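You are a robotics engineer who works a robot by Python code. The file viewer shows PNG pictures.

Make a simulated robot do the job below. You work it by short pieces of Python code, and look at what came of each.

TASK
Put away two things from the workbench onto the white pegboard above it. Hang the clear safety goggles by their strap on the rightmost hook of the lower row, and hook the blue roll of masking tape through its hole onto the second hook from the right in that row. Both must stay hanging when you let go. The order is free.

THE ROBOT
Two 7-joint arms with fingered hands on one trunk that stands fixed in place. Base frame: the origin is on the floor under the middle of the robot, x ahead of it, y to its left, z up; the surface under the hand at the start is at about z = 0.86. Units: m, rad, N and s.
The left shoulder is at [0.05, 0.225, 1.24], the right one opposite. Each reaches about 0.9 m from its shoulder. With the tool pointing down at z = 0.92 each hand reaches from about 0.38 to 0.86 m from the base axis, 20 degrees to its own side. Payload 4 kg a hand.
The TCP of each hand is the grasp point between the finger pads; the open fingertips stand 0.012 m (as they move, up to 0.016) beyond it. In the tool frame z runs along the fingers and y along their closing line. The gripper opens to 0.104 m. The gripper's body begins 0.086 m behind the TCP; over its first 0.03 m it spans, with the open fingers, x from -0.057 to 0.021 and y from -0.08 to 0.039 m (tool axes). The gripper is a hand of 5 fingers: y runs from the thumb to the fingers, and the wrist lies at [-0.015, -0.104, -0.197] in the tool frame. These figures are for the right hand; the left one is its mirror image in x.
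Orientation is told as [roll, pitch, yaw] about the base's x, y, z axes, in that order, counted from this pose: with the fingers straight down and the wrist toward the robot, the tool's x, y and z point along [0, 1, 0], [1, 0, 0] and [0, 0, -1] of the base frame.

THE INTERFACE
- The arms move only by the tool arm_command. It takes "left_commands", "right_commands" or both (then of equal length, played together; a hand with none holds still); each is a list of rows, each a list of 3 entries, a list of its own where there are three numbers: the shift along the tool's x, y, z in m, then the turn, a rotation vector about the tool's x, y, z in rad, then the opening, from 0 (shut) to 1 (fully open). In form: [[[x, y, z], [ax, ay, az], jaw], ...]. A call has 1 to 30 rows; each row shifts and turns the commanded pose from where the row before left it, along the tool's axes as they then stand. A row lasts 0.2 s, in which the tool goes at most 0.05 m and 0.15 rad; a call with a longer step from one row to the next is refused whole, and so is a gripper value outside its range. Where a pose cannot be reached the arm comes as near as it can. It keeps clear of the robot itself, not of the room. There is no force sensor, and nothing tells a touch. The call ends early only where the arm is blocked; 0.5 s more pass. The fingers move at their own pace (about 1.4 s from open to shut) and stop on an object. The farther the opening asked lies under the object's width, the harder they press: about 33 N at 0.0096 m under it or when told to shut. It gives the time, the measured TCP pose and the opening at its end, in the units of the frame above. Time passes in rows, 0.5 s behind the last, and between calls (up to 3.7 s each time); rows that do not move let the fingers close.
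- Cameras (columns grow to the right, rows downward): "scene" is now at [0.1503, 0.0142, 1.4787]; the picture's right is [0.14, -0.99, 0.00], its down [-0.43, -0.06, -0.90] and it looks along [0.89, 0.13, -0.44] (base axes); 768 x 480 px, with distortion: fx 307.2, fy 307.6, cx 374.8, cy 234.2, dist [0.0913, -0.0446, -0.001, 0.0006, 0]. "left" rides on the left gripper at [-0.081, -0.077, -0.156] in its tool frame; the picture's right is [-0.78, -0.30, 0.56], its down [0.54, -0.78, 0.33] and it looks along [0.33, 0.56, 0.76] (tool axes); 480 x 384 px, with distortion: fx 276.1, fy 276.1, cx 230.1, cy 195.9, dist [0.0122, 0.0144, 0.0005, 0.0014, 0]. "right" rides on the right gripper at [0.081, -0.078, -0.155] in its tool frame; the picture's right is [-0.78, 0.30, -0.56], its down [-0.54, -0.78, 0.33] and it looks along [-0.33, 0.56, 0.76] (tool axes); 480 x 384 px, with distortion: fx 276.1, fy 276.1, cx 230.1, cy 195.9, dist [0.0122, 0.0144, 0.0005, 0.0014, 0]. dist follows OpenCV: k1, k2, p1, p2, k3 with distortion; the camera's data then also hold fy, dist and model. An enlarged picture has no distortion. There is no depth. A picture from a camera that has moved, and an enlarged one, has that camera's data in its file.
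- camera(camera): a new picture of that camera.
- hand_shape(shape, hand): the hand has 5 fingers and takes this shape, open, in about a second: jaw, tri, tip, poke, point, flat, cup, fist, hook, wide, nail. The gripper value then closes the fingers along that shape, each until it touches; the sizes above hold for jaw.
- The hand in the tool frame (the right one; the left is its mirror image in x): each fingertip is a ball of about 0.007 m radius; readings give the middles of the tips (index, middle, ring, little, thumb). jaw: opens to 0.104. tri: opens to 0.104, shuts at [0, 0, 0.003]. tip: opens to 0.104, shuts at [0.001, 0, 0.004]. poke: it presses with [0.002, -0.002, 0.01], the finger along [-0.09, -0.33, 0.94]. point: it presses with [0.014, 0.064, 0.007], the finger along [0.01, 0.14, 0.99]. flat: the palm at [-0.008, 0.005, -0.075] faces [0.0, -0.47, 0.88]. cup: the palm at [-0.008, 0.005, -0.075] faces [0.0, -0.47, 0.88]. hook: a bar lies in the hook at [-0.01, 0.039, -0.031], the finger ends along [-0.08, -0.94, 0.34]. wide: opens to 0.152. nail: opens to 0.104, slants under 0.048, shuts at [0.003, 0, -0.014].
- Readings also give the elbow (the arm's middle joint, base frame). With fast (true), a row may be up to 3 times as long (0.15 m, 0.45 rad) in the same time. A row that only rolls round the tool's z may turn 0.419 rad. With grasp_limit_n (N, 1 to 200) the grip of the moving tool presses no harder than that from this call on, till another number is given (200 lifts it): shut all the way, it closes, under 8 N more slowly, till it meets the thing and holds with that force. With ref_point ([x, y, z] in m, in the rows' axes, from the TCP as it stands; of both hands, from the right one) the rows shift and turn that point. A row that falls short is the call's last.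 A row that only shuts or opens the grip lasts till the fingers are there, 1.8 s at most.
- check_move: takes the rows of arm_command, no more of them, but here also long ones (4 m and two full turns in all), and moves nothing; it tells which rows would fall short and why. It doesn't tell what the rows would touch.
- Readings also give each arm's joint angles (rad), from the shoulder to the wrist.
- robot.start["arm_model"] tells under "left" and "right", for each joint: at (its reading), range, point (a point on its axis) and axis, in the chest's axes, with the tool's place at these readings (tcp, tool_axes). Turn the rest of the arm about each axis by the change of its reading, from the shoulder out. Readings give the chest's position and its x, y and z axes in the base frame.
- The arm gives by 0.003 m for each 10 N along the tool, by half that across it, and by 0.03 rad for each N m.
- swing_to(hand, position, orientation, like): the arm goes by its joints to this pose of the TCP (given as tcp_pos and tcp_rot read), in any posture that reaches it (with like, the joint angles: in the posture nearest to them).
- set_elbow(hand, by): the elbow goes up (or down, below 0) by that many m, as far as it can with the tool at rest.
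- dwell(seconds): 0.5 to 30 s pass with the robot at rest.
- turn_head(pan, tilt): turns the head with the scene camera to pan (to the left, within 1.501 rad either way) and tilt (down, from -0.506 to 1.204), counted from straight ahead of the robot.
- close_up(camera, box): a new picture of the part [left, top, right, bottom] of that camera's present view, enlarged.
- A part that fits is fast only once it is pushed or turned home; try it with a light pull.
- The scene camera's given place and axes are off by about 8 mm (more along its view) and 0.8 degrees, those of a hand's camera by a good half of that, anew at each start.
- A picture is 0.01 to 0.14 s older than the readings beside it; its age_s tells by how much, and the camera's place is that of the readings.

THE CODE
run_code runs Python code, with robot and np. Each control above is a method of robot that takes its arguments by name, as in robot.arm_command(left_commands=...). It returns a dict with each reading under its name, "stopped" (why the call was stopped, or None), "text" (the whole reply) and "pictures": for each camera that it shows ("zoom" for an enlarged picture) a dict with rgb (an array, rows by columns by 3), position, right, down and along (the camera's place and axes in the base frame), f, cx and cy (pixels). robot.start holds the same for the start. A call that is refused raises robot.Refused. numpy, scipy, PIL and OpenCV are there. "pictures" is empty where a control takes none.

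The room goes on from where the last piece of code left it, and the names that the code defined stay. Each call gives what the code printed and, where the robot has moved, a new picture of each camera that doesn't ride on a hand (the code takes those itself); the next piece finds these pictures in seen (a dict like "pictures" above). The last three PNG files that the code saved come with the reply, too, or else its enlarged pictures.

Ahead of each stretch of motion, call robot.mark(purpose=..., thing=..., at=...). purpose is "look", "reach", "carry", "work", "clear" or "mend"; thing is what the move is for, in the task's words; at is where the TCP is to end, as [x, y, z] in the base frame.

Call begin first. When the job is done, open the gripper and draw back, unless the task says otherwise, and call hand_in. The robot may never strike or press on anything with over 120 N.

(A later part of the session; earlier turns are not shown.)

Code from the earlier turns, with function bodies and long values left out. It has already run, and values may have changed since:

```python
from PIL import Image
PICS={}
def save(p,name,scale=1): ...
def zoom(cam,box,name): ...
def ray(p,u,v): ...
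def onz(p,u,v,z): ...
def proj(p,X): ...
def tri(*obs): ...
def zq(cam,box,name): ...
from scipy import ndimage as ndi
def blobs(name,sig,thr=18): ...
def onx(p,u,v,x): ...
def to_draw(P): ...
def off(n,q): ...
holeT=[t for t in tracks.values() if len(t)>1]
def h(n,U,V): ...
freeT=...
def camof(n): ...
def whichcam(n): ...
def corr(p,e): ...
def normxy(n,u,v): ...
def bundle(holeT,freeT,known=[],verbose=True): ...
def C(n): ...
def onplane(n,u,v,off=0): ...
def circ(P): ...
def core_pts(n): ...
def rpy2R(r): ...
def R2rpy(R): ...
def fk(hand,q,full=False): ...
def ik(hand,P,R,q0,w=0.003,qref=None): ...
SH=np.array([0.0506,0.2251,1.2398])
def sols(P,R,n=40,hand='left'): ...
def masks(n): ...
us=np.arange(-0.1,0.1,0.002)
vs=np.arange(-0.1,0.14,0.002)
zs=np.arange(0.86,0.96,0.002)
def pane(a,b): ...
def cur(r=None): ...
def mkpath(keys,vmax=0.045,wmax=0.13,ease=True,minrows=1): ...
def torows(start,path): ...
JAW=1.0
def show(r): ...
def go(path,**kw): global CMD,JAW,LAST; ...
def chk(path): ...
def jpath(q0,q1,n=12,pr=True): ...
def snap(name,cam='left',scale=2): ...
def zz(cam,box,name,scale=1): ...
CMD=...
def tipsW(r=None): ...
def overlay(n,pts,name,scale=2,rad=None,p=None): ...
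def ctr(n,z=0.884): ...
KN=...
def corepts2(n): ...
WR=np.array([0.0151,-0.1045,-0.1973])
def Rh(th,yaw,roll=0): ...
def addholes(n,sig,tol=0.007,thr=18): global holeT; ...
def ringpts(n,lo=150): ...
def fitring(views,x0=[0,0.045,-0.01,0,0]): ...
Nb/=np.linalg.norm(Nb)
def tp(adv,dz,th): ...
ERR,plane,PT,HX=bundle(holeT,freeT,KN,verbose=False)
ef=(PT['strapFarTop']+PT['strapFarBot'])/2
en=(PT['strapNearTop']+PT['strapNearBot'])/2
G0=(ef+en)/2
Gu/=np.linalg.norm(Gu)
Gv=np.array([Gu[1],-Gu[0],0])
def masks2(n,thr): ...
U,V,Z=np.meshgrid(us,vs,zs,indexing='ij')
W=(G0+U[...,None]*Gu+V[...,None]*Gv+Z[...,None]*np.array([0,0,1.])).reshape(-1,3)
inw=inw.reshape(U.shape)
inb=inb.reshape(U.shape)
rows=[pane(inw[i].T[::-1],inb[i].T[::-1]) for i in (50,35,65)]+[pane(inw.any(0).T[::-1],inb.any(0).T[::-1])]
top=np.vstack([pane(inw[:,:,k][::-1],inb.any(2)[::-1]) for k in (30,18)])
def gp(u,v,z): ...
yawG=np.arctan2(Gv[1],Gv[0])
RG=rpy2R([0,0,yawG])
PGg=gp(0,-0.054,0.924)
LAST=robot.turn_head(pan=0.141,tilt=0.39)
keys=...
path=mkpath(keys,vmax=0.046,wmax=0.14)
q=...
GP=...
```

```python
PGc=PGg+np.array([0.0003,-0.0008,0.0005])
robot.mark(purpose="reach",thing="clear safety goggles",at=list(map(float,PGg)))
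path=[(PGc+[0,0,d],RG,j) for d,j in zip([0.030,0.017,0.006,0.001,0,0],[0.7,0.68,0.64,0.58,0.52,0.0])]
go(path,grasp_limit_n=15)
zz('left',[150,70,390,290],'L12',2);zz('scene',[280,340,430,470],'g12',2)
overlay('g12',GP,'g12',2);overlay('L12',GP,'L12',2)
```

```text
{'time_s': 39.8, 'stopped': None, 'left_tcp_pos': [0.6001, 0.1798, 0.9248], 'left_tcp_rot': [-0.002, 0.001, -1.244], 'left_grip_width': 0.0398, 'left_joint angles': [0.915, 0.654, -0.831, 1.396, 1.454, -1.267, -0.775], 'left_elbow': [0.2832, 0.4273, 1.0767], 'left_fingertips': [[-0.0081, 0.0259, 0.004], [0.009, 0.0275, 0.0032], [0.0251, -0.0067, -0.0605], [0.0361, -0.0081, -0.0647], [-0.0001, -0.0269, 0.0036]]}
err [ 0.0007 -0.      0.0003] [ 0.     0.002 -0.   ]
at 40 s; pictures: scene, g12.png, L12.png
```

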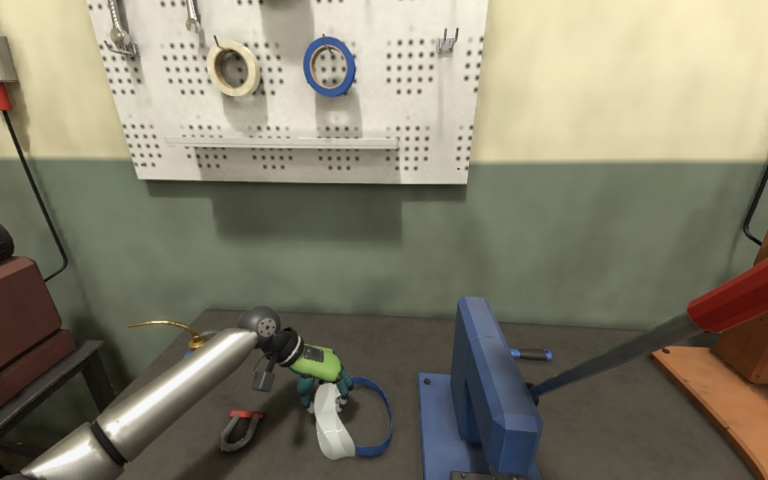

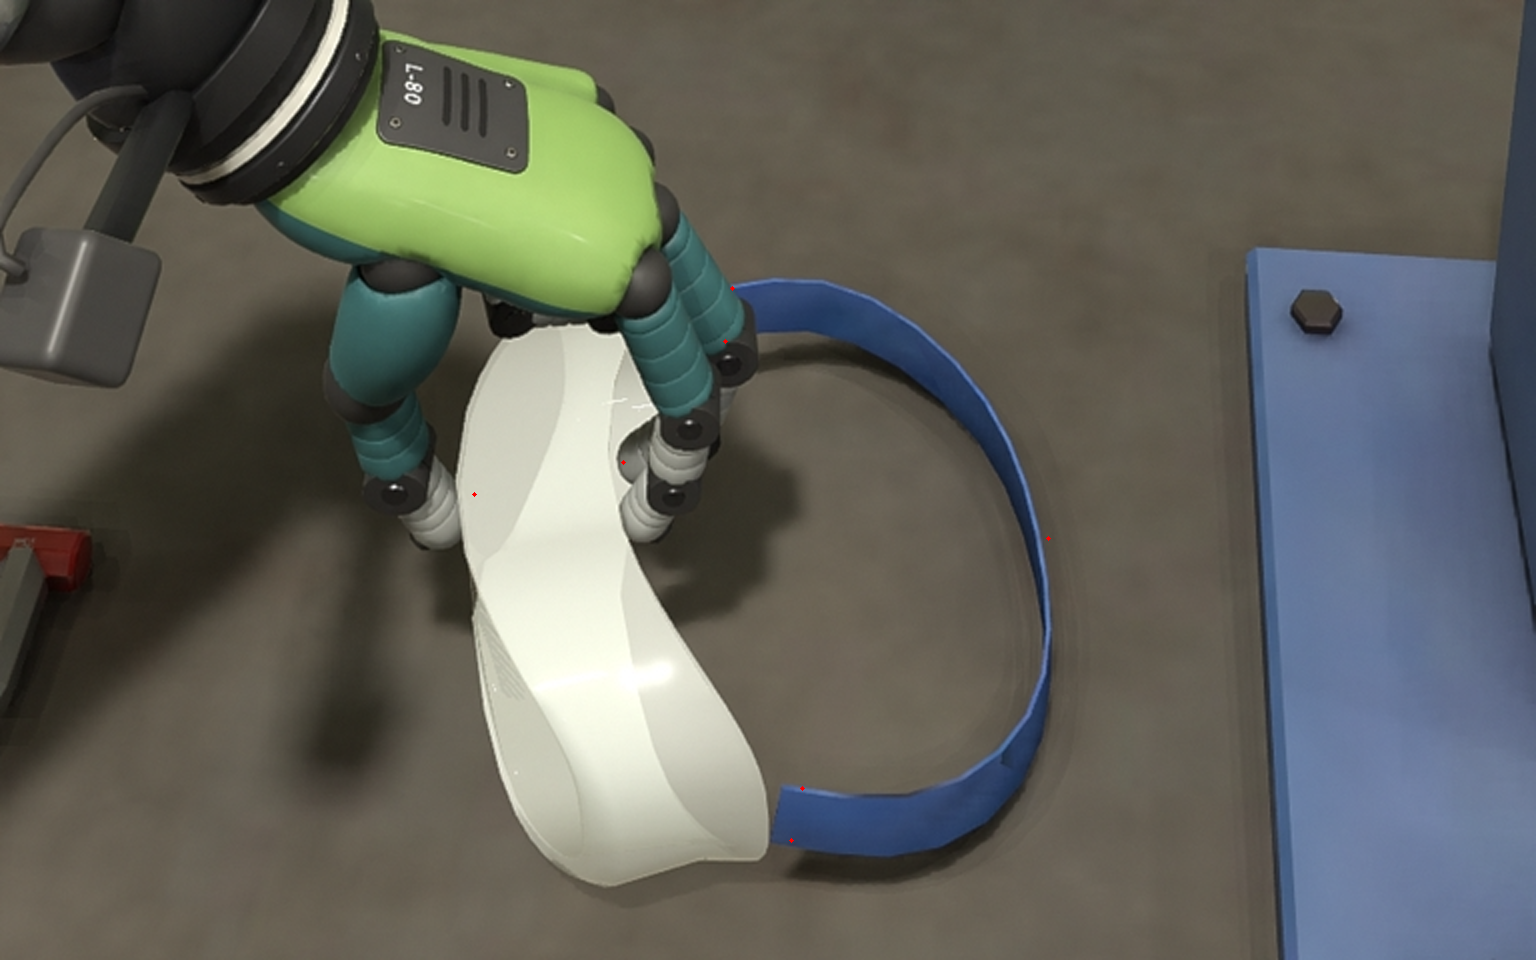

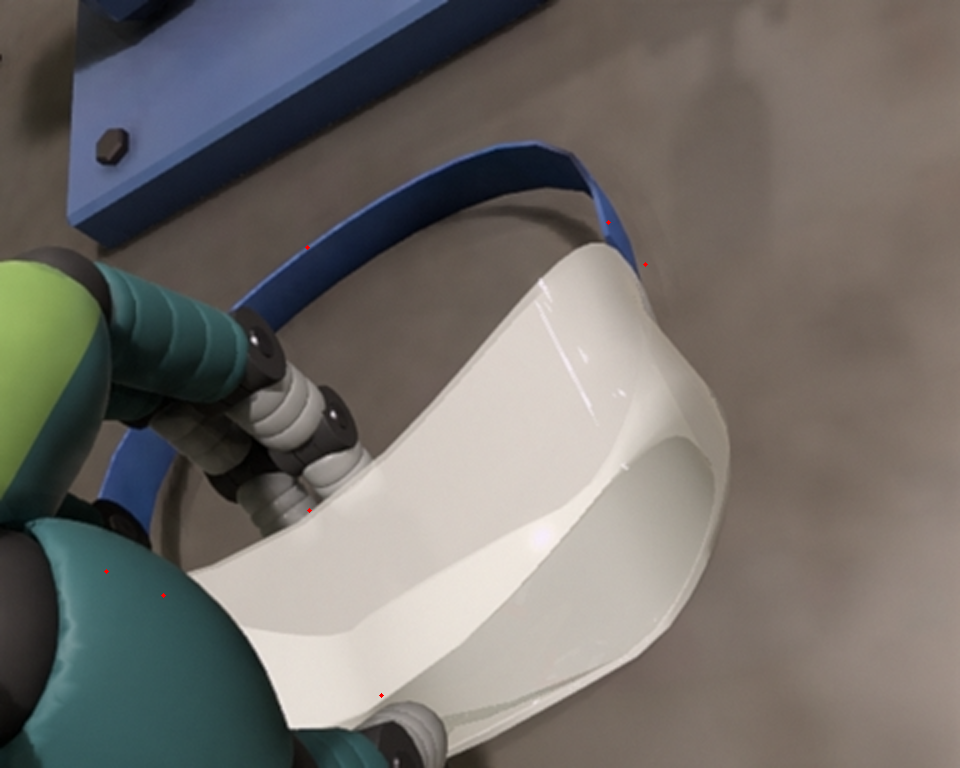

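```python
Dtip=(PT['tipL']+PT['tipR'])/2;print(Dtip)
E2=np.array([0,0.133,0.064])
def gpz(adv,dz,th,yaw=-0.05,b=np.zeros(3),roll=0):
    R=Rh(th,yaw,roll);return (Dtip+Nb*adv+[0,0,dz]-R@E2-b,R,0)
for a in [(-0.04,0.012,10),(0.035,0.012,10),(0.05,-0.015,10),(0.05,-0.015,5),(0.05,-0.015,0)]:
    P,R,_=gpz(*a);print(a,P,np.linalg.norm(P+R@WR-SH).round(3))
P0=CMD[0]
keys=[(P0,RG,0),(P0+[0,0,0.06],RG,0),(np.array([0.61,0.135,1.2]),rpy2R([0,-0.55,-0.72]),0),(np.array([0.68,0.005,1.44]),rpy2R([0,-1.2,-0.15]),0),gpz(-0.042,0.012,10)]
path=mkpath(keys,vmax=0.042,wmax=0.11);print(len(path));chk(path)
q=np.array(LAST['left_joint angles'])
for P,R,j in path:
    q,e,er=ik('left',P,R,q,w=0.01);print(P.round(3),'strap',(P+R@E2).round(3),q.round(2),round(e,4),fk('left',q,True)[2][3].round(2))
```

```text
[ 0.8881 -0.0312  1.6201]
(-0.04, 0.012, 10) [ 0.7621 -0.0293  1.5122] 0.586
(0.035, 0.012, 10) [ 0.837  -0.0248  1.5122] 0.65
(0.05, -0.015, 10) [ 0.852  -0.0239  1.4852] 0.655
(0.05, -0.015, 5) [ 0.8627 -0.0245  1.4781] 0.665
(0.05, -0.015, 0) [ 0.8741 -0.025   1.4721] 0.678
21
every row is in reach
left fingertips at the last pose, as now bent (base frame): [[0.769, -0.038, 1.537], [0.769, -0.021, 1.539], [0.702, -0.001, 1.516], [0.697, 0.01, 1.516], [0.759, -0.029, 1.485]]
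[0.599 0.18  0.945] strap [0.642 0.054 0.881] [ 0.94  0.66 -0.82  1.42  1.46 -1.3  -0.74] 0.0 [0.29 0.43 1.08]
[0.599 0.18  0.987] strap [0.642 0.054 0.923] [ 1.    0.67 -0.81  1.45  1.48 -1.36 -0.69] 0.0 [0.3  0.43 1.1 ]
[0.6   0.178 1.029] strap [0.648 0.051 0.97 ] [ 1.05  0.68 -0.78  1.49  1.5  -1.38 -0.62] 0.0 [0.3  0.44 1.11]
[0.601 0.172 1.066] strap [0.661 0.046 1.017] [ 1.06  0.71 -0.73  1.56  1.5  -1.34 -0.52] 0.0001 [0.3  0.44 1.12]
[0.602 0.167 1.092] strap [0.673 0.043 1.055] [ 1.05  0.73 -0.69  1.62  1.49 -1.28 -0.42] 0.0001 [0.29 0.45 1.12]
[0.604 0.161 1.115] strap [0.685 0.04  1.089] [ 1.03  0.75 -0.66  1.68  1.45 -1.22 -0.32] 0.0001 [0.29 0.45 1.12]
[0.605 0.154 1.137] strap [0.696 0.039 1.123] [ 1.02  0.76 -0.63  1.74  1.4  -1.15 -0.21] 0.0001 [0.28 0.46 1.12]
[0.607 0.147 1.16 ] strap [0.707 0.039 1.158] [ 1.01  0.76 -0.6   1.8   1.33 -1.1  -0.09] 0.0001 [0.28 0.46 1.11]
[0.609 0.139 1.186] strap [0.716 0.038 1.196] [ 1.01  0.75 -0.57  1.86  1.23 -1.06  0.04] 0.0001 [0.28 0.46 1.11]
[0.612 0.129 1.218] strap [0.725 0.037 1.239] [ 1.02  0.72 -0.55  1.9   1.11 -1.05  0.18] 0.0001 [0.29 0.45 1.11]
[0.616 0.116 1.249] strap [0.735 0.034 1.282] [ 1.05  0.67 -0.55  1.94  0.95 -1.06  0.31] 0.0001 [0.3  0.44 1.12]
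[0.622 0.101 1.278] strap [0.744 0.03  1.323] [ 1.09  0.6  -0.55  1.96  0.78 -1.09  0.42] 0.0001 [0.32 0.42 1.12]
[0.629 0.084 1.307] strap [0.752 0.024 1.362] [ 1.12  0.52 -0.57  1.97  0.6  -1.12  0.52] 0.0001 [0.34 0.39 1.12]
[0.637 0.067 1.336] strap [0.76  0.018 1.402] [ 1.16  0.44 -0.59  1.95  0.43 -1.16  0.59] 0.0001 [0.35 0.36 1.13]
[0.647 0.048 1.365] strap [0.767 0.011 1.442] [ 1.21  0.35 -0.62  1.91  0.26 -1.17  0.64] 0.0001 [0.37 0.33 1.14]
[0.659 0.03  1.396] strap [0.775 0.002 1.482] [ 1.26  0.26 -0.66  1.84  0.09 -1.17  0.69] 0.0001 [0.38 0.3  1.15]
[0.674 0.011 1.428] strap [ 0.783 -0.007  1.525] [ 1.31  0.18 -0.69  1.74 -0.07 -1.13  0.74] 0.0001 [0.39 0.28 1.16]
[ 0.695 -0.005  1.46 ] strap [ 0.797 -0.017  1.567] [ 1.36  0.11 -0.71  1.6  -0.2  -1.06  0.8 ] 0.0001 [0.4  0.25 1.18]
[ 0.725 -0.018  1.486] strap [ 0.819 -0.025  1.6  ] [ 1.42  0.04 -0.72  1.42 -0.33 -0.95  0.87] 0.0002 [0.4  0.23 1.2 ]
[ 0.748 -0.026  1.504] strap [ 0.837 -0.031  1.621] [ 1.47 -0.01 -0.72  1.28 -0.42 -0.86  0.94] 0.0001 [0.4  0.21 1.22]
[ 0.76  -0.029  1.512] strap [ 0.846 -0.034  1.632] [ 1.5  -0.04 -0.72  1.2  -0.47 -0.82  0.98] 0.0001 [0.4  0.2  1.23]
at 40 s; pictures: scene
```

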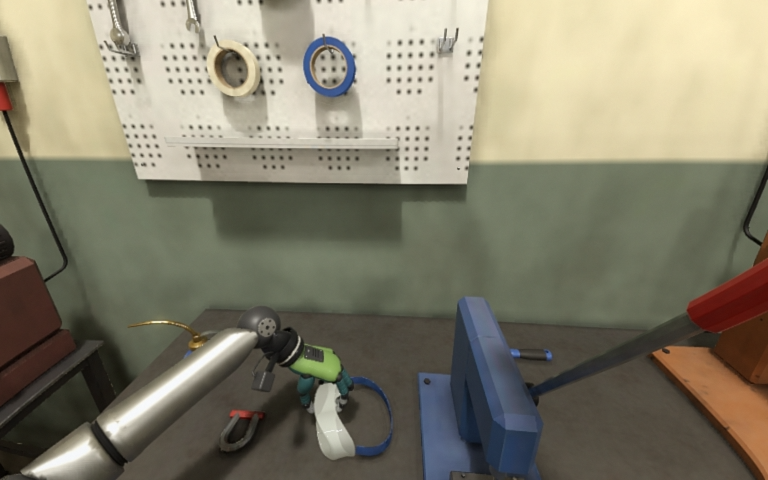

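```python
r=robot.check_move(left_commands=torows(CMD,path+[gpz(0.036,0.012,10),gpz(0.05,-0.015,7)]));print(r['text'])
assert 'every row is in reach' in r['text']
robot.mark(purpose="carry",thing="clear safety goggles",at=list(map(float,gpz(0.05,-0.015,7)[0])))
go(path)
snap('L13');zz('scene',[365,5,541,115],'g13',2);zz('right',[240,0,440,160],'R13',2)
```

```text
every row is in reach
left fingertips at the last pose, as now bent (base frame): [[0.865, -0.032, 1.506], [0.865, -0.015, 1.508], [0.8, 0.004, 1.482], [0.795, 0.015, 1.481], [0.858, -0.024, 1.454]]
{'time_s': 44.5, 'stopped': None, 'left_tcp_pos': [0.7597, -0.0261, 1.5131], 'left_tcp_rot': [-0.002, -1.389, -0.049], 'left_grip_width': 0.0393, 'left_joint angles': [1.531, -0.002, -0.785, 1.196, -0.433, -0.84, 1.03], 'left_elbow': [0.3993, 0.2086, 1.2381], 'left_fingertips': [[-0.0081, 0.0259, 0.004], [0.009, 0.0275, 0.0032], [0.0245, -0.0046, -0.065], [0.0363, -0.0065, -0.0706], [-0.0001, -0.0269, 0.0036]]}
err [-0.0004  0.0034  0.0009] [ 0.     0.007 -0.001]
at 44 s; pictures: scene, L13.png, g13.png, R13.png
```

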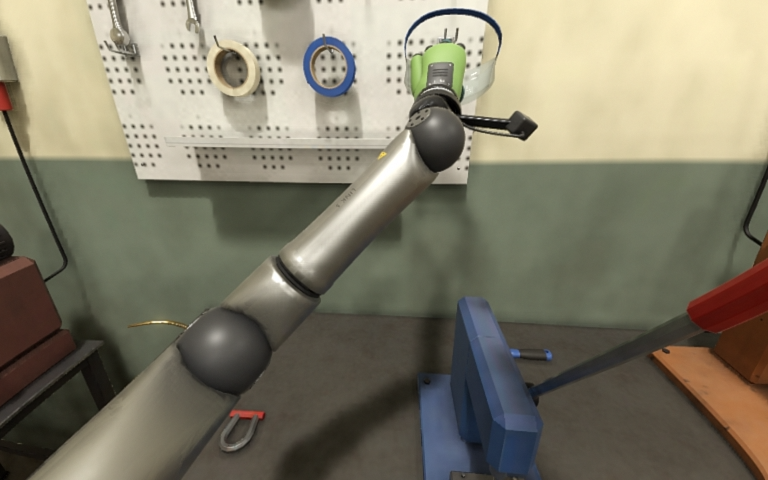

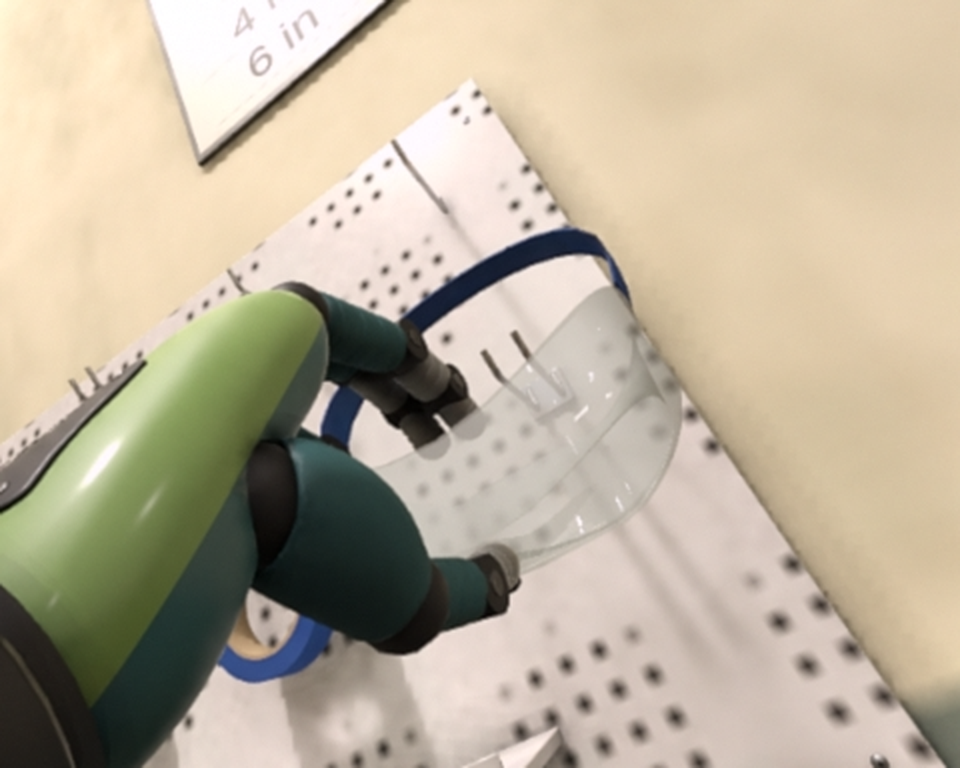

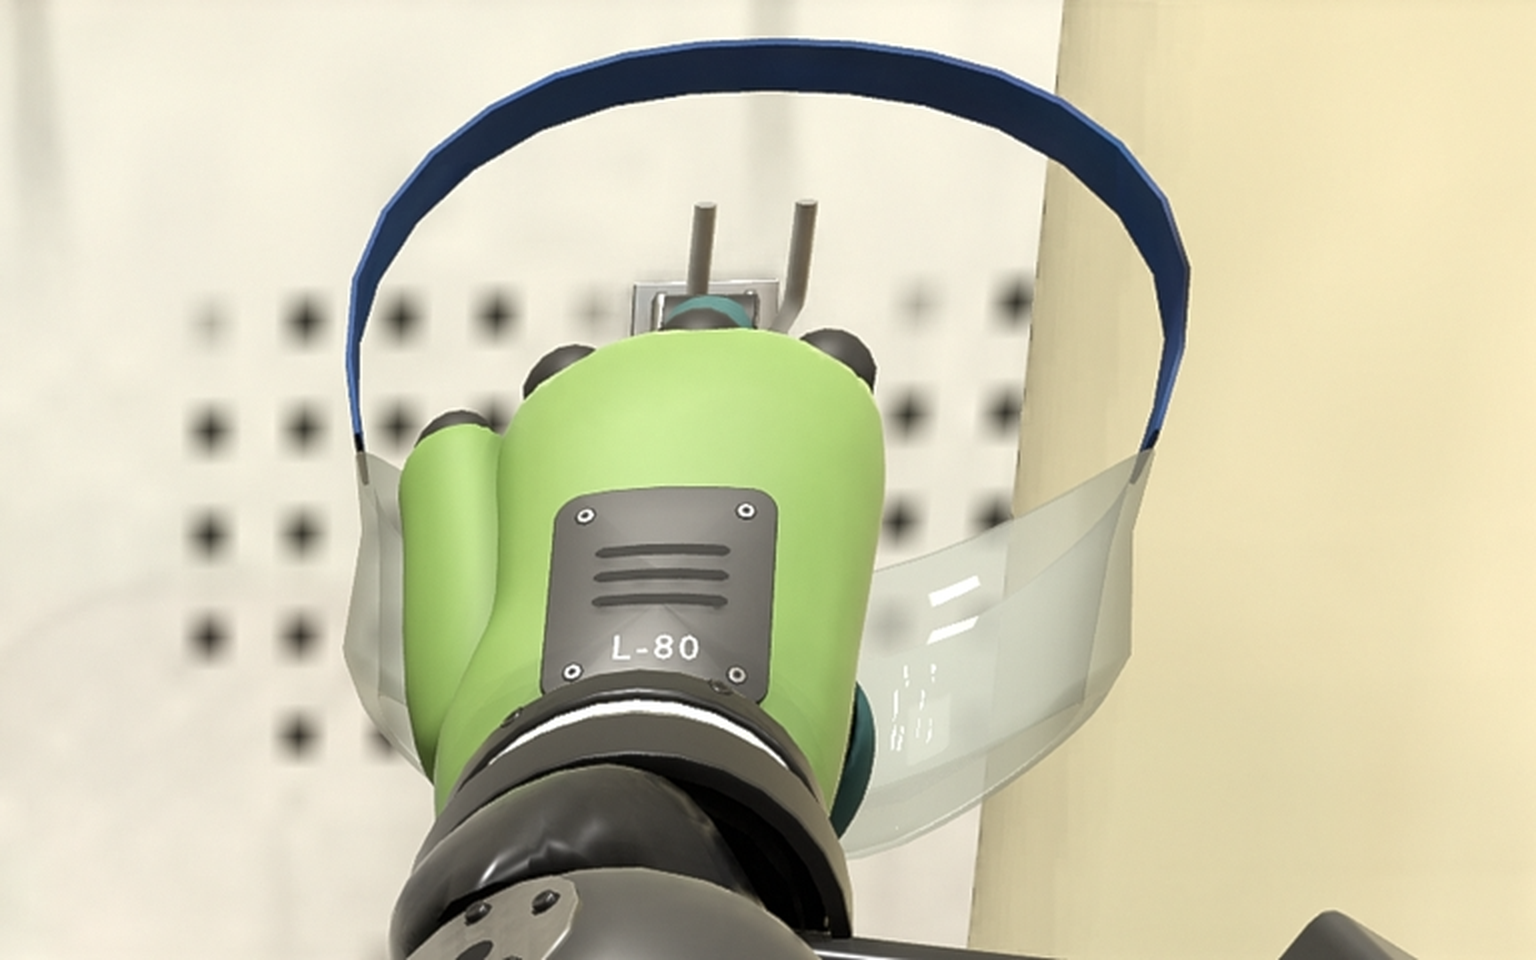

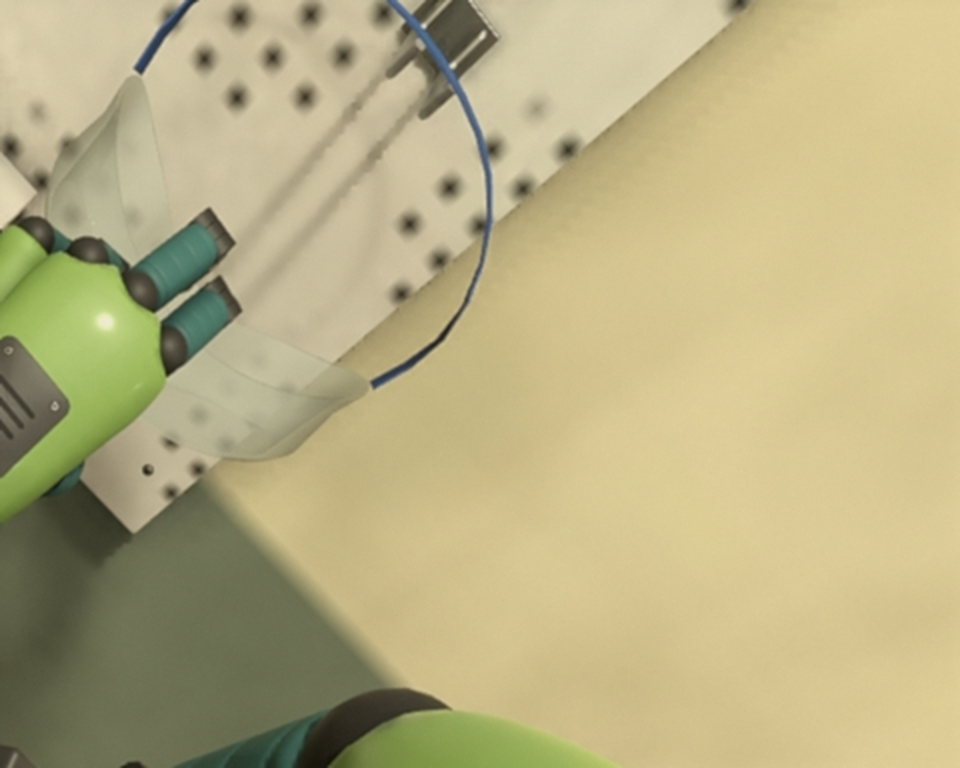

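```python
zz('left',[150,90,350,250],'L13z',2)
P,R=cur()
M=[P+R@np.array(e) for e in ([0,0.133,0.064],[0,0.133,0.044])]+[PT['tipL'],PT['tipR']]
for n in ('g13','L13z','R13'): overlay(n,M,'o_'+n,2)
print(tri((C('L13'),242.2,175.5),(C('g13'),352.2,102)),tri((C('L13'),257.5,166),(C('g13'),402.7,100.5)))
```

```text
(array([ 0.888 , -0.0202,  1.6209]), [0.0005, 0.0005]) (array([ 0.8905, -0.0423,  1.6212]), [0.0005, 0.0005])
at 44 s; pictures: o_g13.png, o_L13z.png, o_R13.png
```

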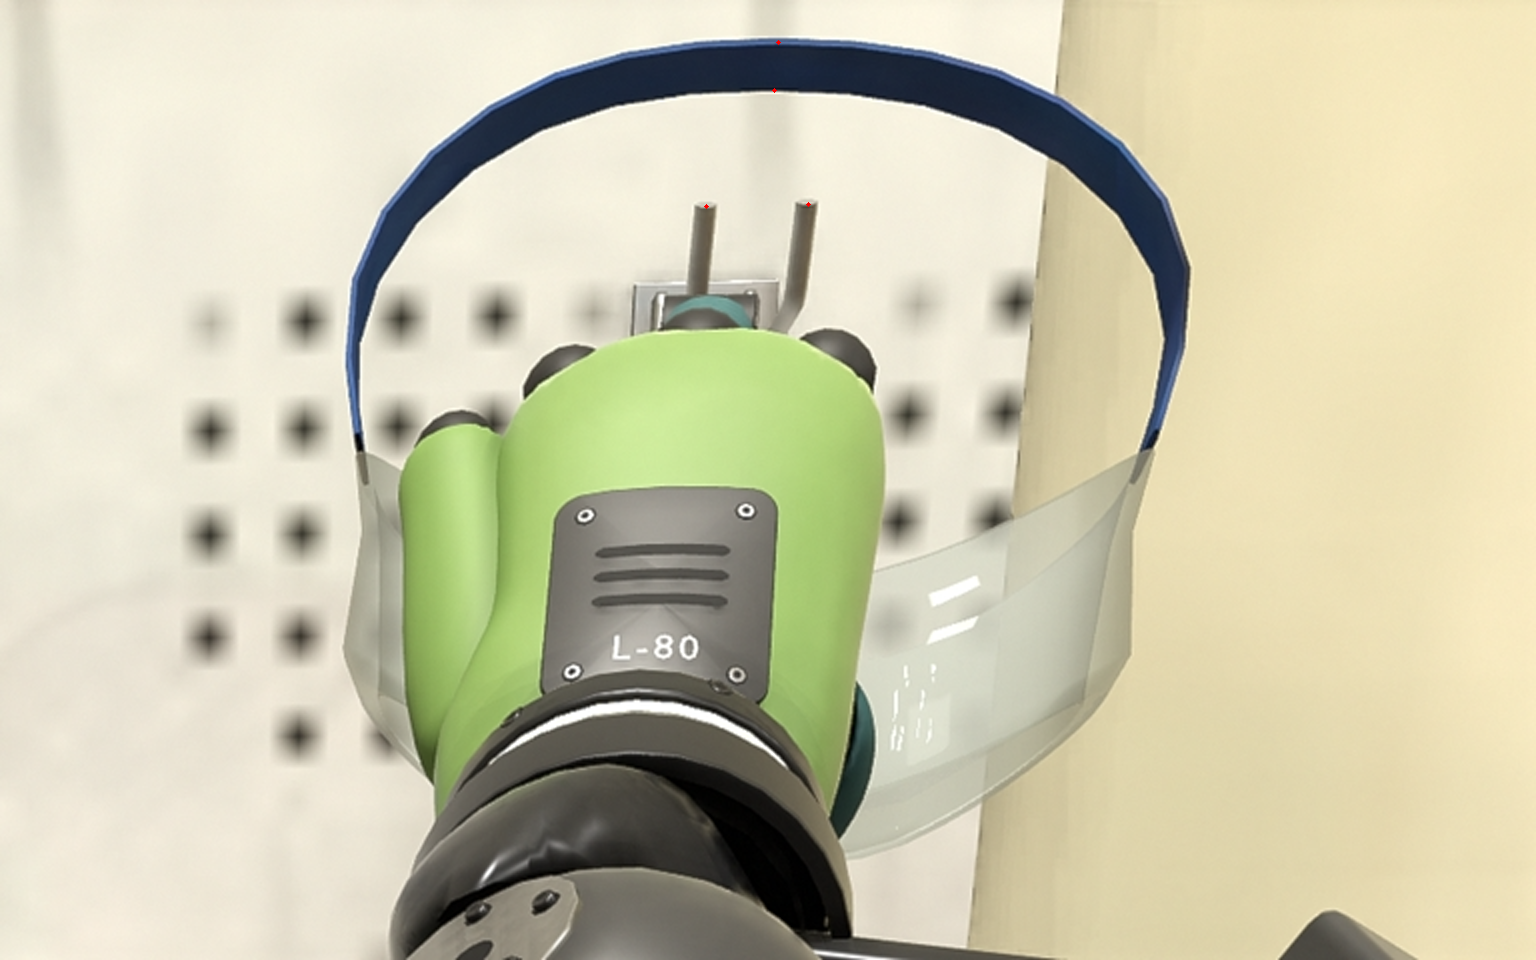

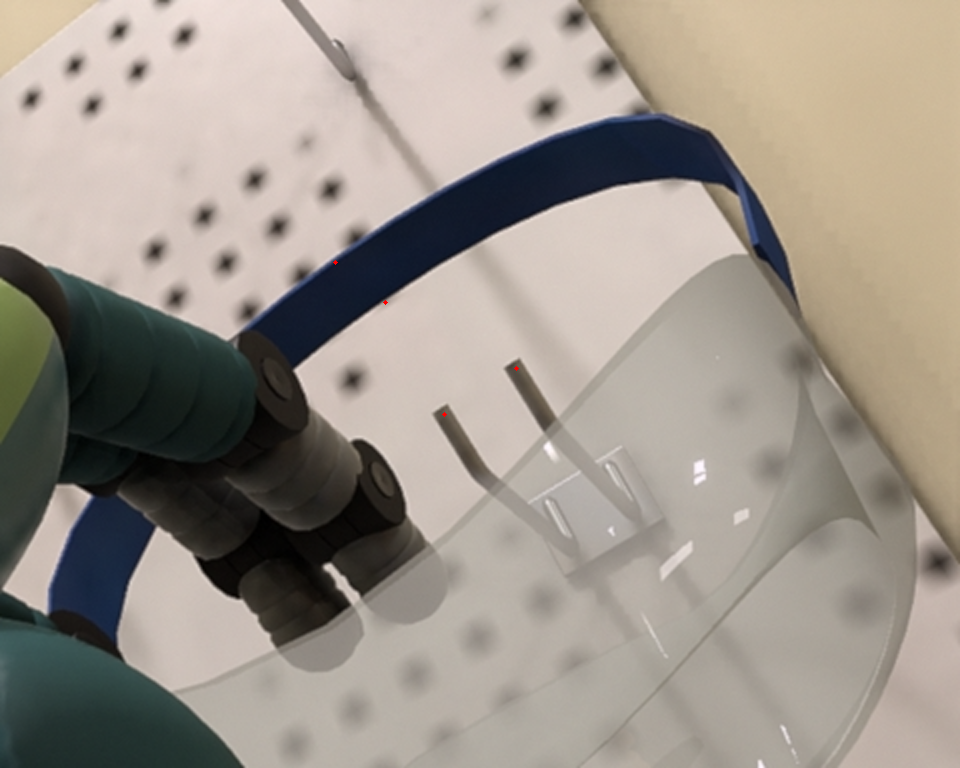

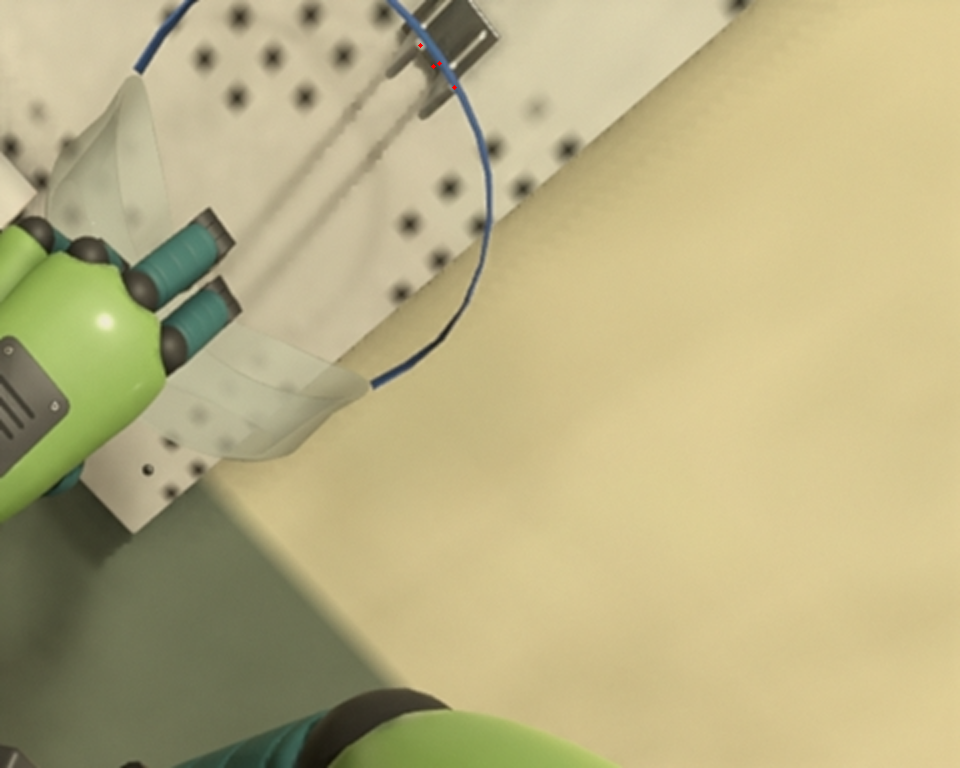

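```python
Dtip=np.array([0.8888,-0.0312,1.6205]);b=np.array([0,0.001,0.0005])
fin=gpz(0.046,-0.0155,4,yaw=-0.03,b=b);print(fin[0],np.linalg.norm(fin[0]+fin[1]@WR-SH))
p1=mkpath([(*CMD,0),gpz(0.0,0.012,10,b=b),gpz(0.033,0.010,9,b=b),gpz(0.043,0.0,6.5,yaw=-0.04,b=b)],vmax=0.014,wmax=0.04)
p2=[gpz(0.045,-0.006,5.3,yaw=-0.035,b=b),gpz(0.046,-0.011,4.5,yaw=-0.03,b=b),gpz(0.046,-0.014,4,yaw=-0.03,b=b),fin]
path=p1[:-1]+p2
for P,R,_ in path: print(P.round(4),(P+R@E2-Dtip).round(4))
r=robot.check_move(left_commands=torows(CMD,path));print(r['text']);assert 'every row is in reach' in r['text']
robot.mark(purpose="carry",thing="clear safety goggles",at=list(map(float,fin[0])))
go(path)
zz('left',[150,90,350,250],'L14',2);zz('scene',[385,10,513,90],'g14',2);zz('right',[240,0,400,128],'R14',2)
P,R=cur();print(P+R@E2)
```

```text
[ 0.8616 -0.0272  1.4763] 0.6661463963431429
[ 0.7667 -0.0293  1.5122] [-0.0361 -0.0024  0.0116]
[ 0.7797 -0.0288  1.5122] [-0.0231 -0.0019  0.0116]
[ 0.7927 -0.0283  1.5122] [-0.01   -0.0014  0.0115]
[ 0.8058 -0.0277  1.5121] [ 0.003  -0.0009  0.0115]
[ 0.8188 -0.0269  1.5114] [0.0155 0.     0.0111]
[ 0.8317 -0.0262  1.5098] [0.0275 0.0008 0.0102]
[ 0.8439 -0.0261  1.5055] [0.0376 0.0011 0.0073]
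[ 0.8503 -0.0263  1.4988] [0.0415 0.0015 0.0023]
[ 0.8578 -0.0268  1.4875] [ 0.0449  0.0017 -0.0065]
[ 0.8605 -0.0272  1.4814] [ 0.0459  0.0018 -0.0115]
[ 0.8616 -0.0272  1.4778] [ 0.0459  0.0018 -0.0145]
[ 0.8616 -0.0272  1.4763] [ 0.0459  0.0018 -0.016 ]
every row is in reach
left fingertips at the last pose, as now bent (base frame): [[0.867, -0.035, 1.502], [0.867, -0.018, 1.503], [0.797, 0.0, 1.476], [0.792, 0.012, 1.475], [0.863, -0.027, 1.449]]
{'time_s': 47.2, 'stopped': None, 'left_tcp_pos': [0.861, -0.0278, 1.4778], 'left_tcp_rot': [0.035, -1.497, -0.066], 'left_grip_width': 0.0381, 'left_joint angles': [1.758, -0.098, -1.382, 0.538, -0.688, -0.646, 1.951], 'left_elbow': [0.3912, 0.1695, 1.3098], 'left_fingertips': [[-0.0081, 0.0259, 0.004], [0.009, 0.0275, 0.0032], [0.0258, -0.0041, -0.0642], [0.0372, -0.0054, -0.0708], [-0.0001, -0.0269, 0.0036]]}
err [-0.0006 -0.0006  0.0015] [ 0.003  0.004 -0.001]
[ 0.9346 -0.0304  1.6057]
at 47 s; pictures: scene, L14.png, g14.png, R14.png
```

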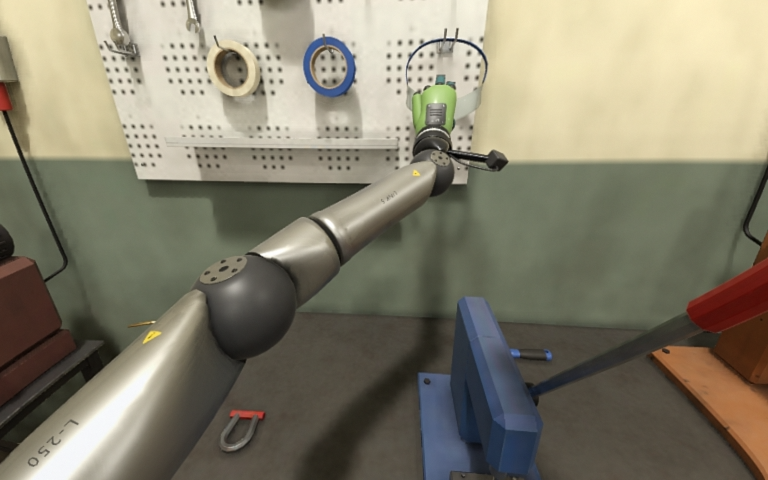

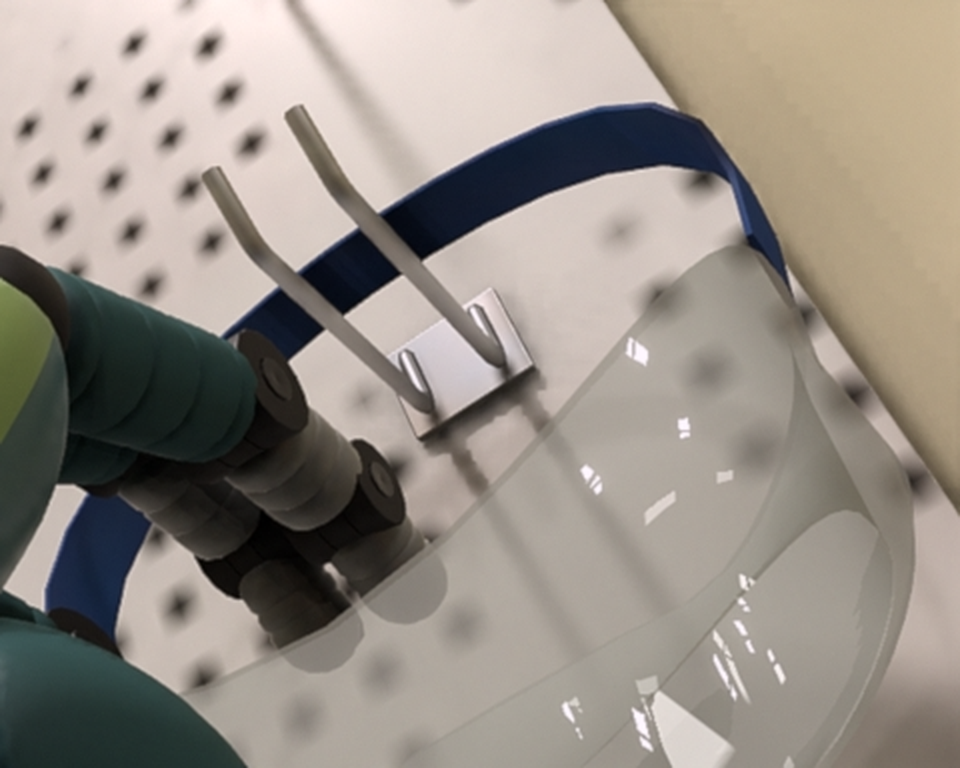

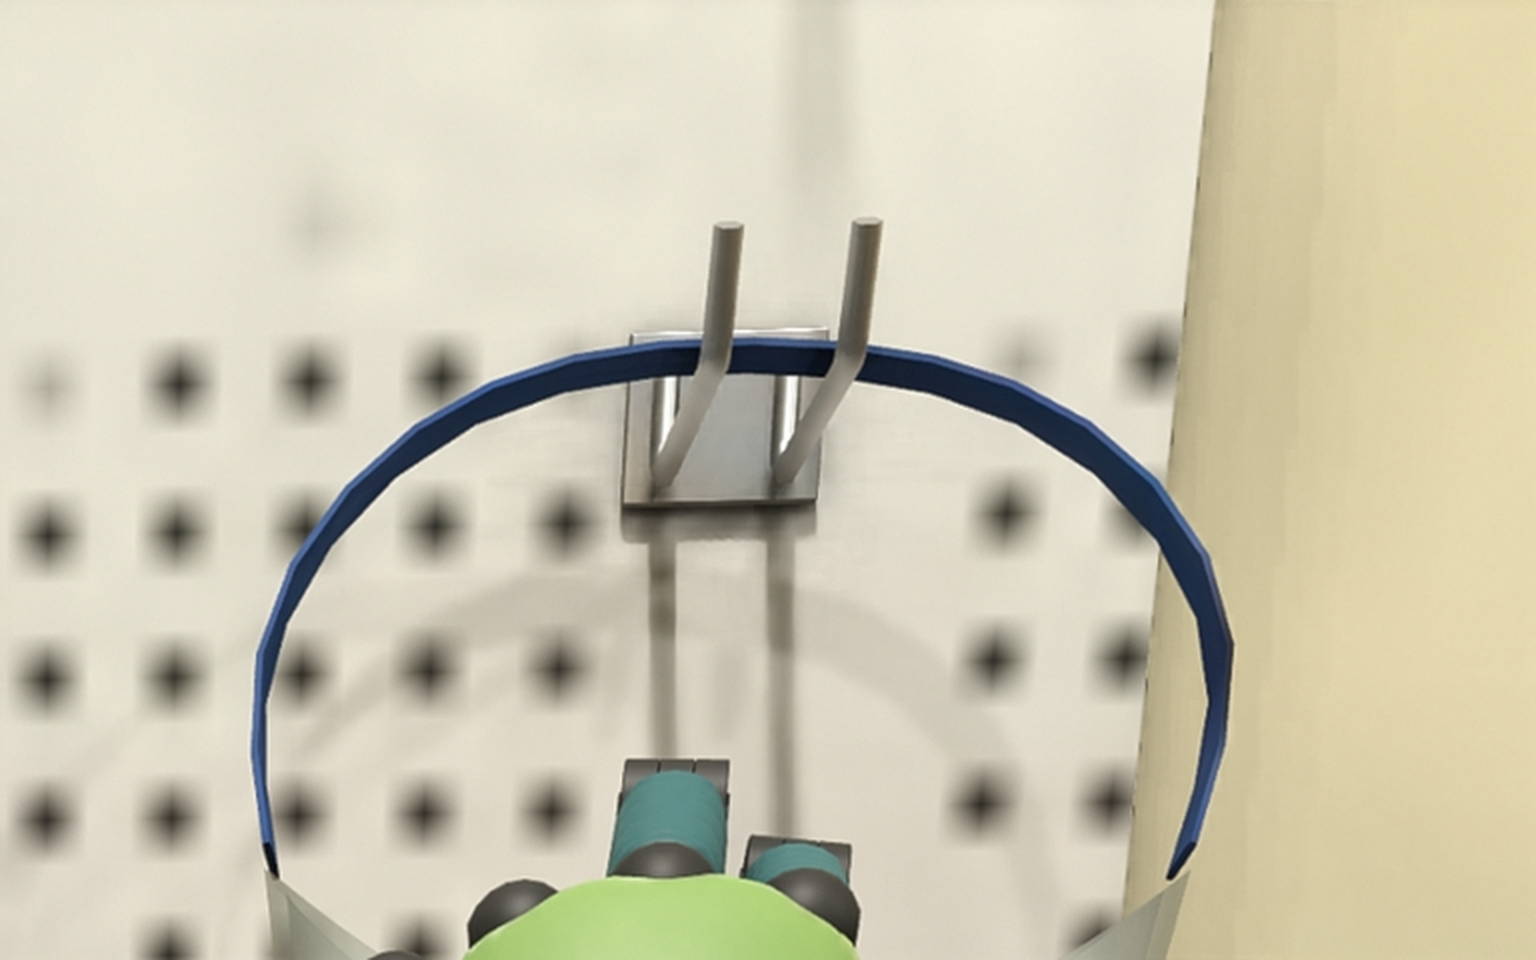

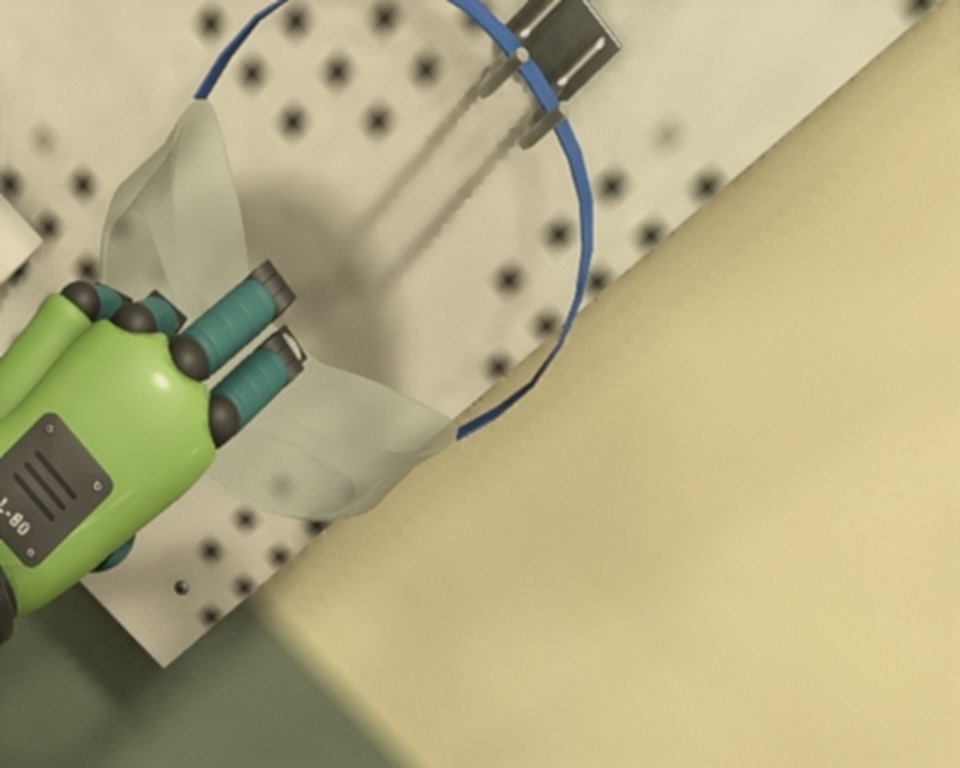

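```python
P0,Rc=CMD
Pe=np.array([0.66,0.03,1.44])
robot.mark(purpose="clear",thing="clear safety goggles",at=list(map(float,Pe)))
path=[(P0-[0,0,0.001],Rc,0.42),(P0-[0,0,0.001],Rc,0.62),(P0-[0,0,0.001],Rc,0.68)]+mkpath([(P0-[0,0,0.001],Rc,0.68),(P0+[-0.055,0,-0.001],Rc,0.75),(Pe,Rh(18,-0.15),1.0)],vmax=0.03)
print(len(path))
go(path)
snap('L15');zz('scene',[285,10,525,160],'g15',2)
```

```text
12
{'time_s': 51.1, 'stopped': None, 'left_tcp_pos': [0.6613, 0.0313, 1.4418], 'left_tcp_rot': [0.004, -1.261, -0.156], 'left_grip_width': 0.097, 'left_joint angles': [1.752, 0.518, -1.314, 1.81, 0.005, -1.129, 1.395], 'left_elbow': [0.3575, 0.3802, 1.3022], 'left_fingertips': [[-0.0089, 0.0585, 0.0031], [0.0093, 0.059, 0.0029], [0.0244, -0.0062, -0.0547], [0.036, -0.0092, -0.0615], [0.0004, -0.0599, 0.0018]]}
err [0.0013 0.0013 0.0018] [ 0.001 -0.004 -0.002]
at 52 s; pictures: scene, L15.png, g15.png
```

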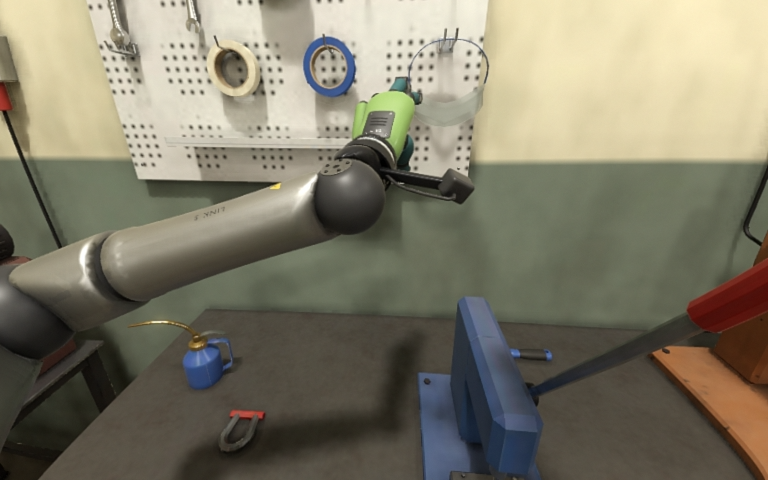

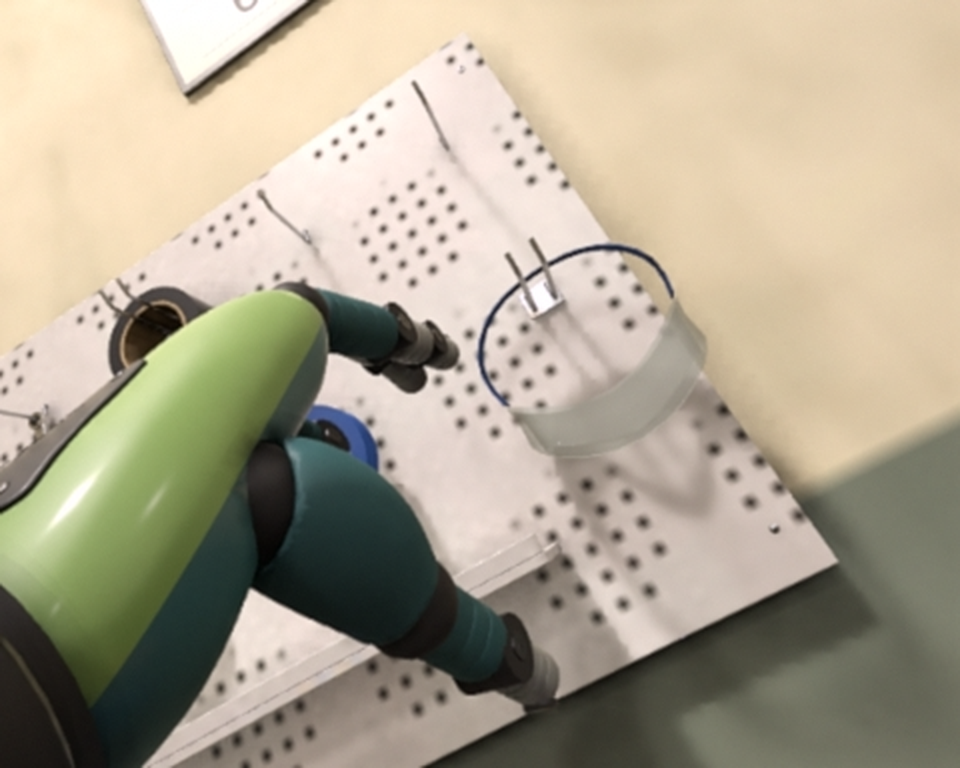

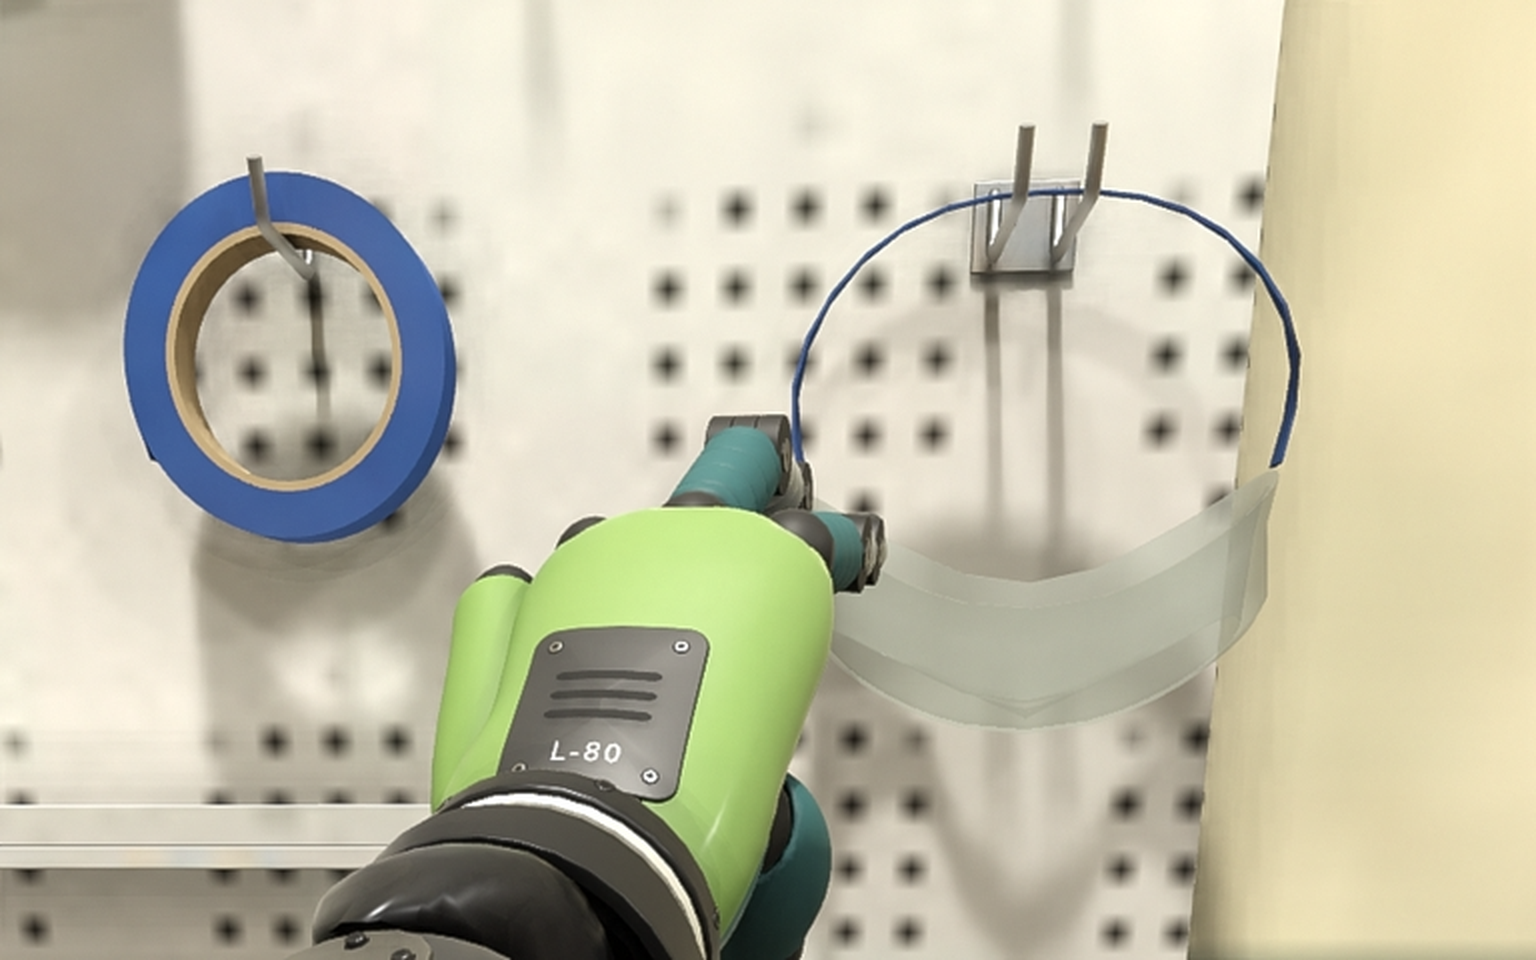

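```python
a=zz('scene',[285,10,525,160],'g16',1)
print('change between pictures',np.abs(ndi.gaussian_filter(a['rgb'].astype(float).mean(2),1.5)-ndi.gaussian_filter(PICS['g15']['rgb'].astype(float).mean(2),1.5)).max())
zz('left',[215,100,375,245],'L16',2);snap('R16','right')
```

```text
change between pictures 17.796764406731256
at 52 s; pictures: g16.png, L16.png, R16.png
```

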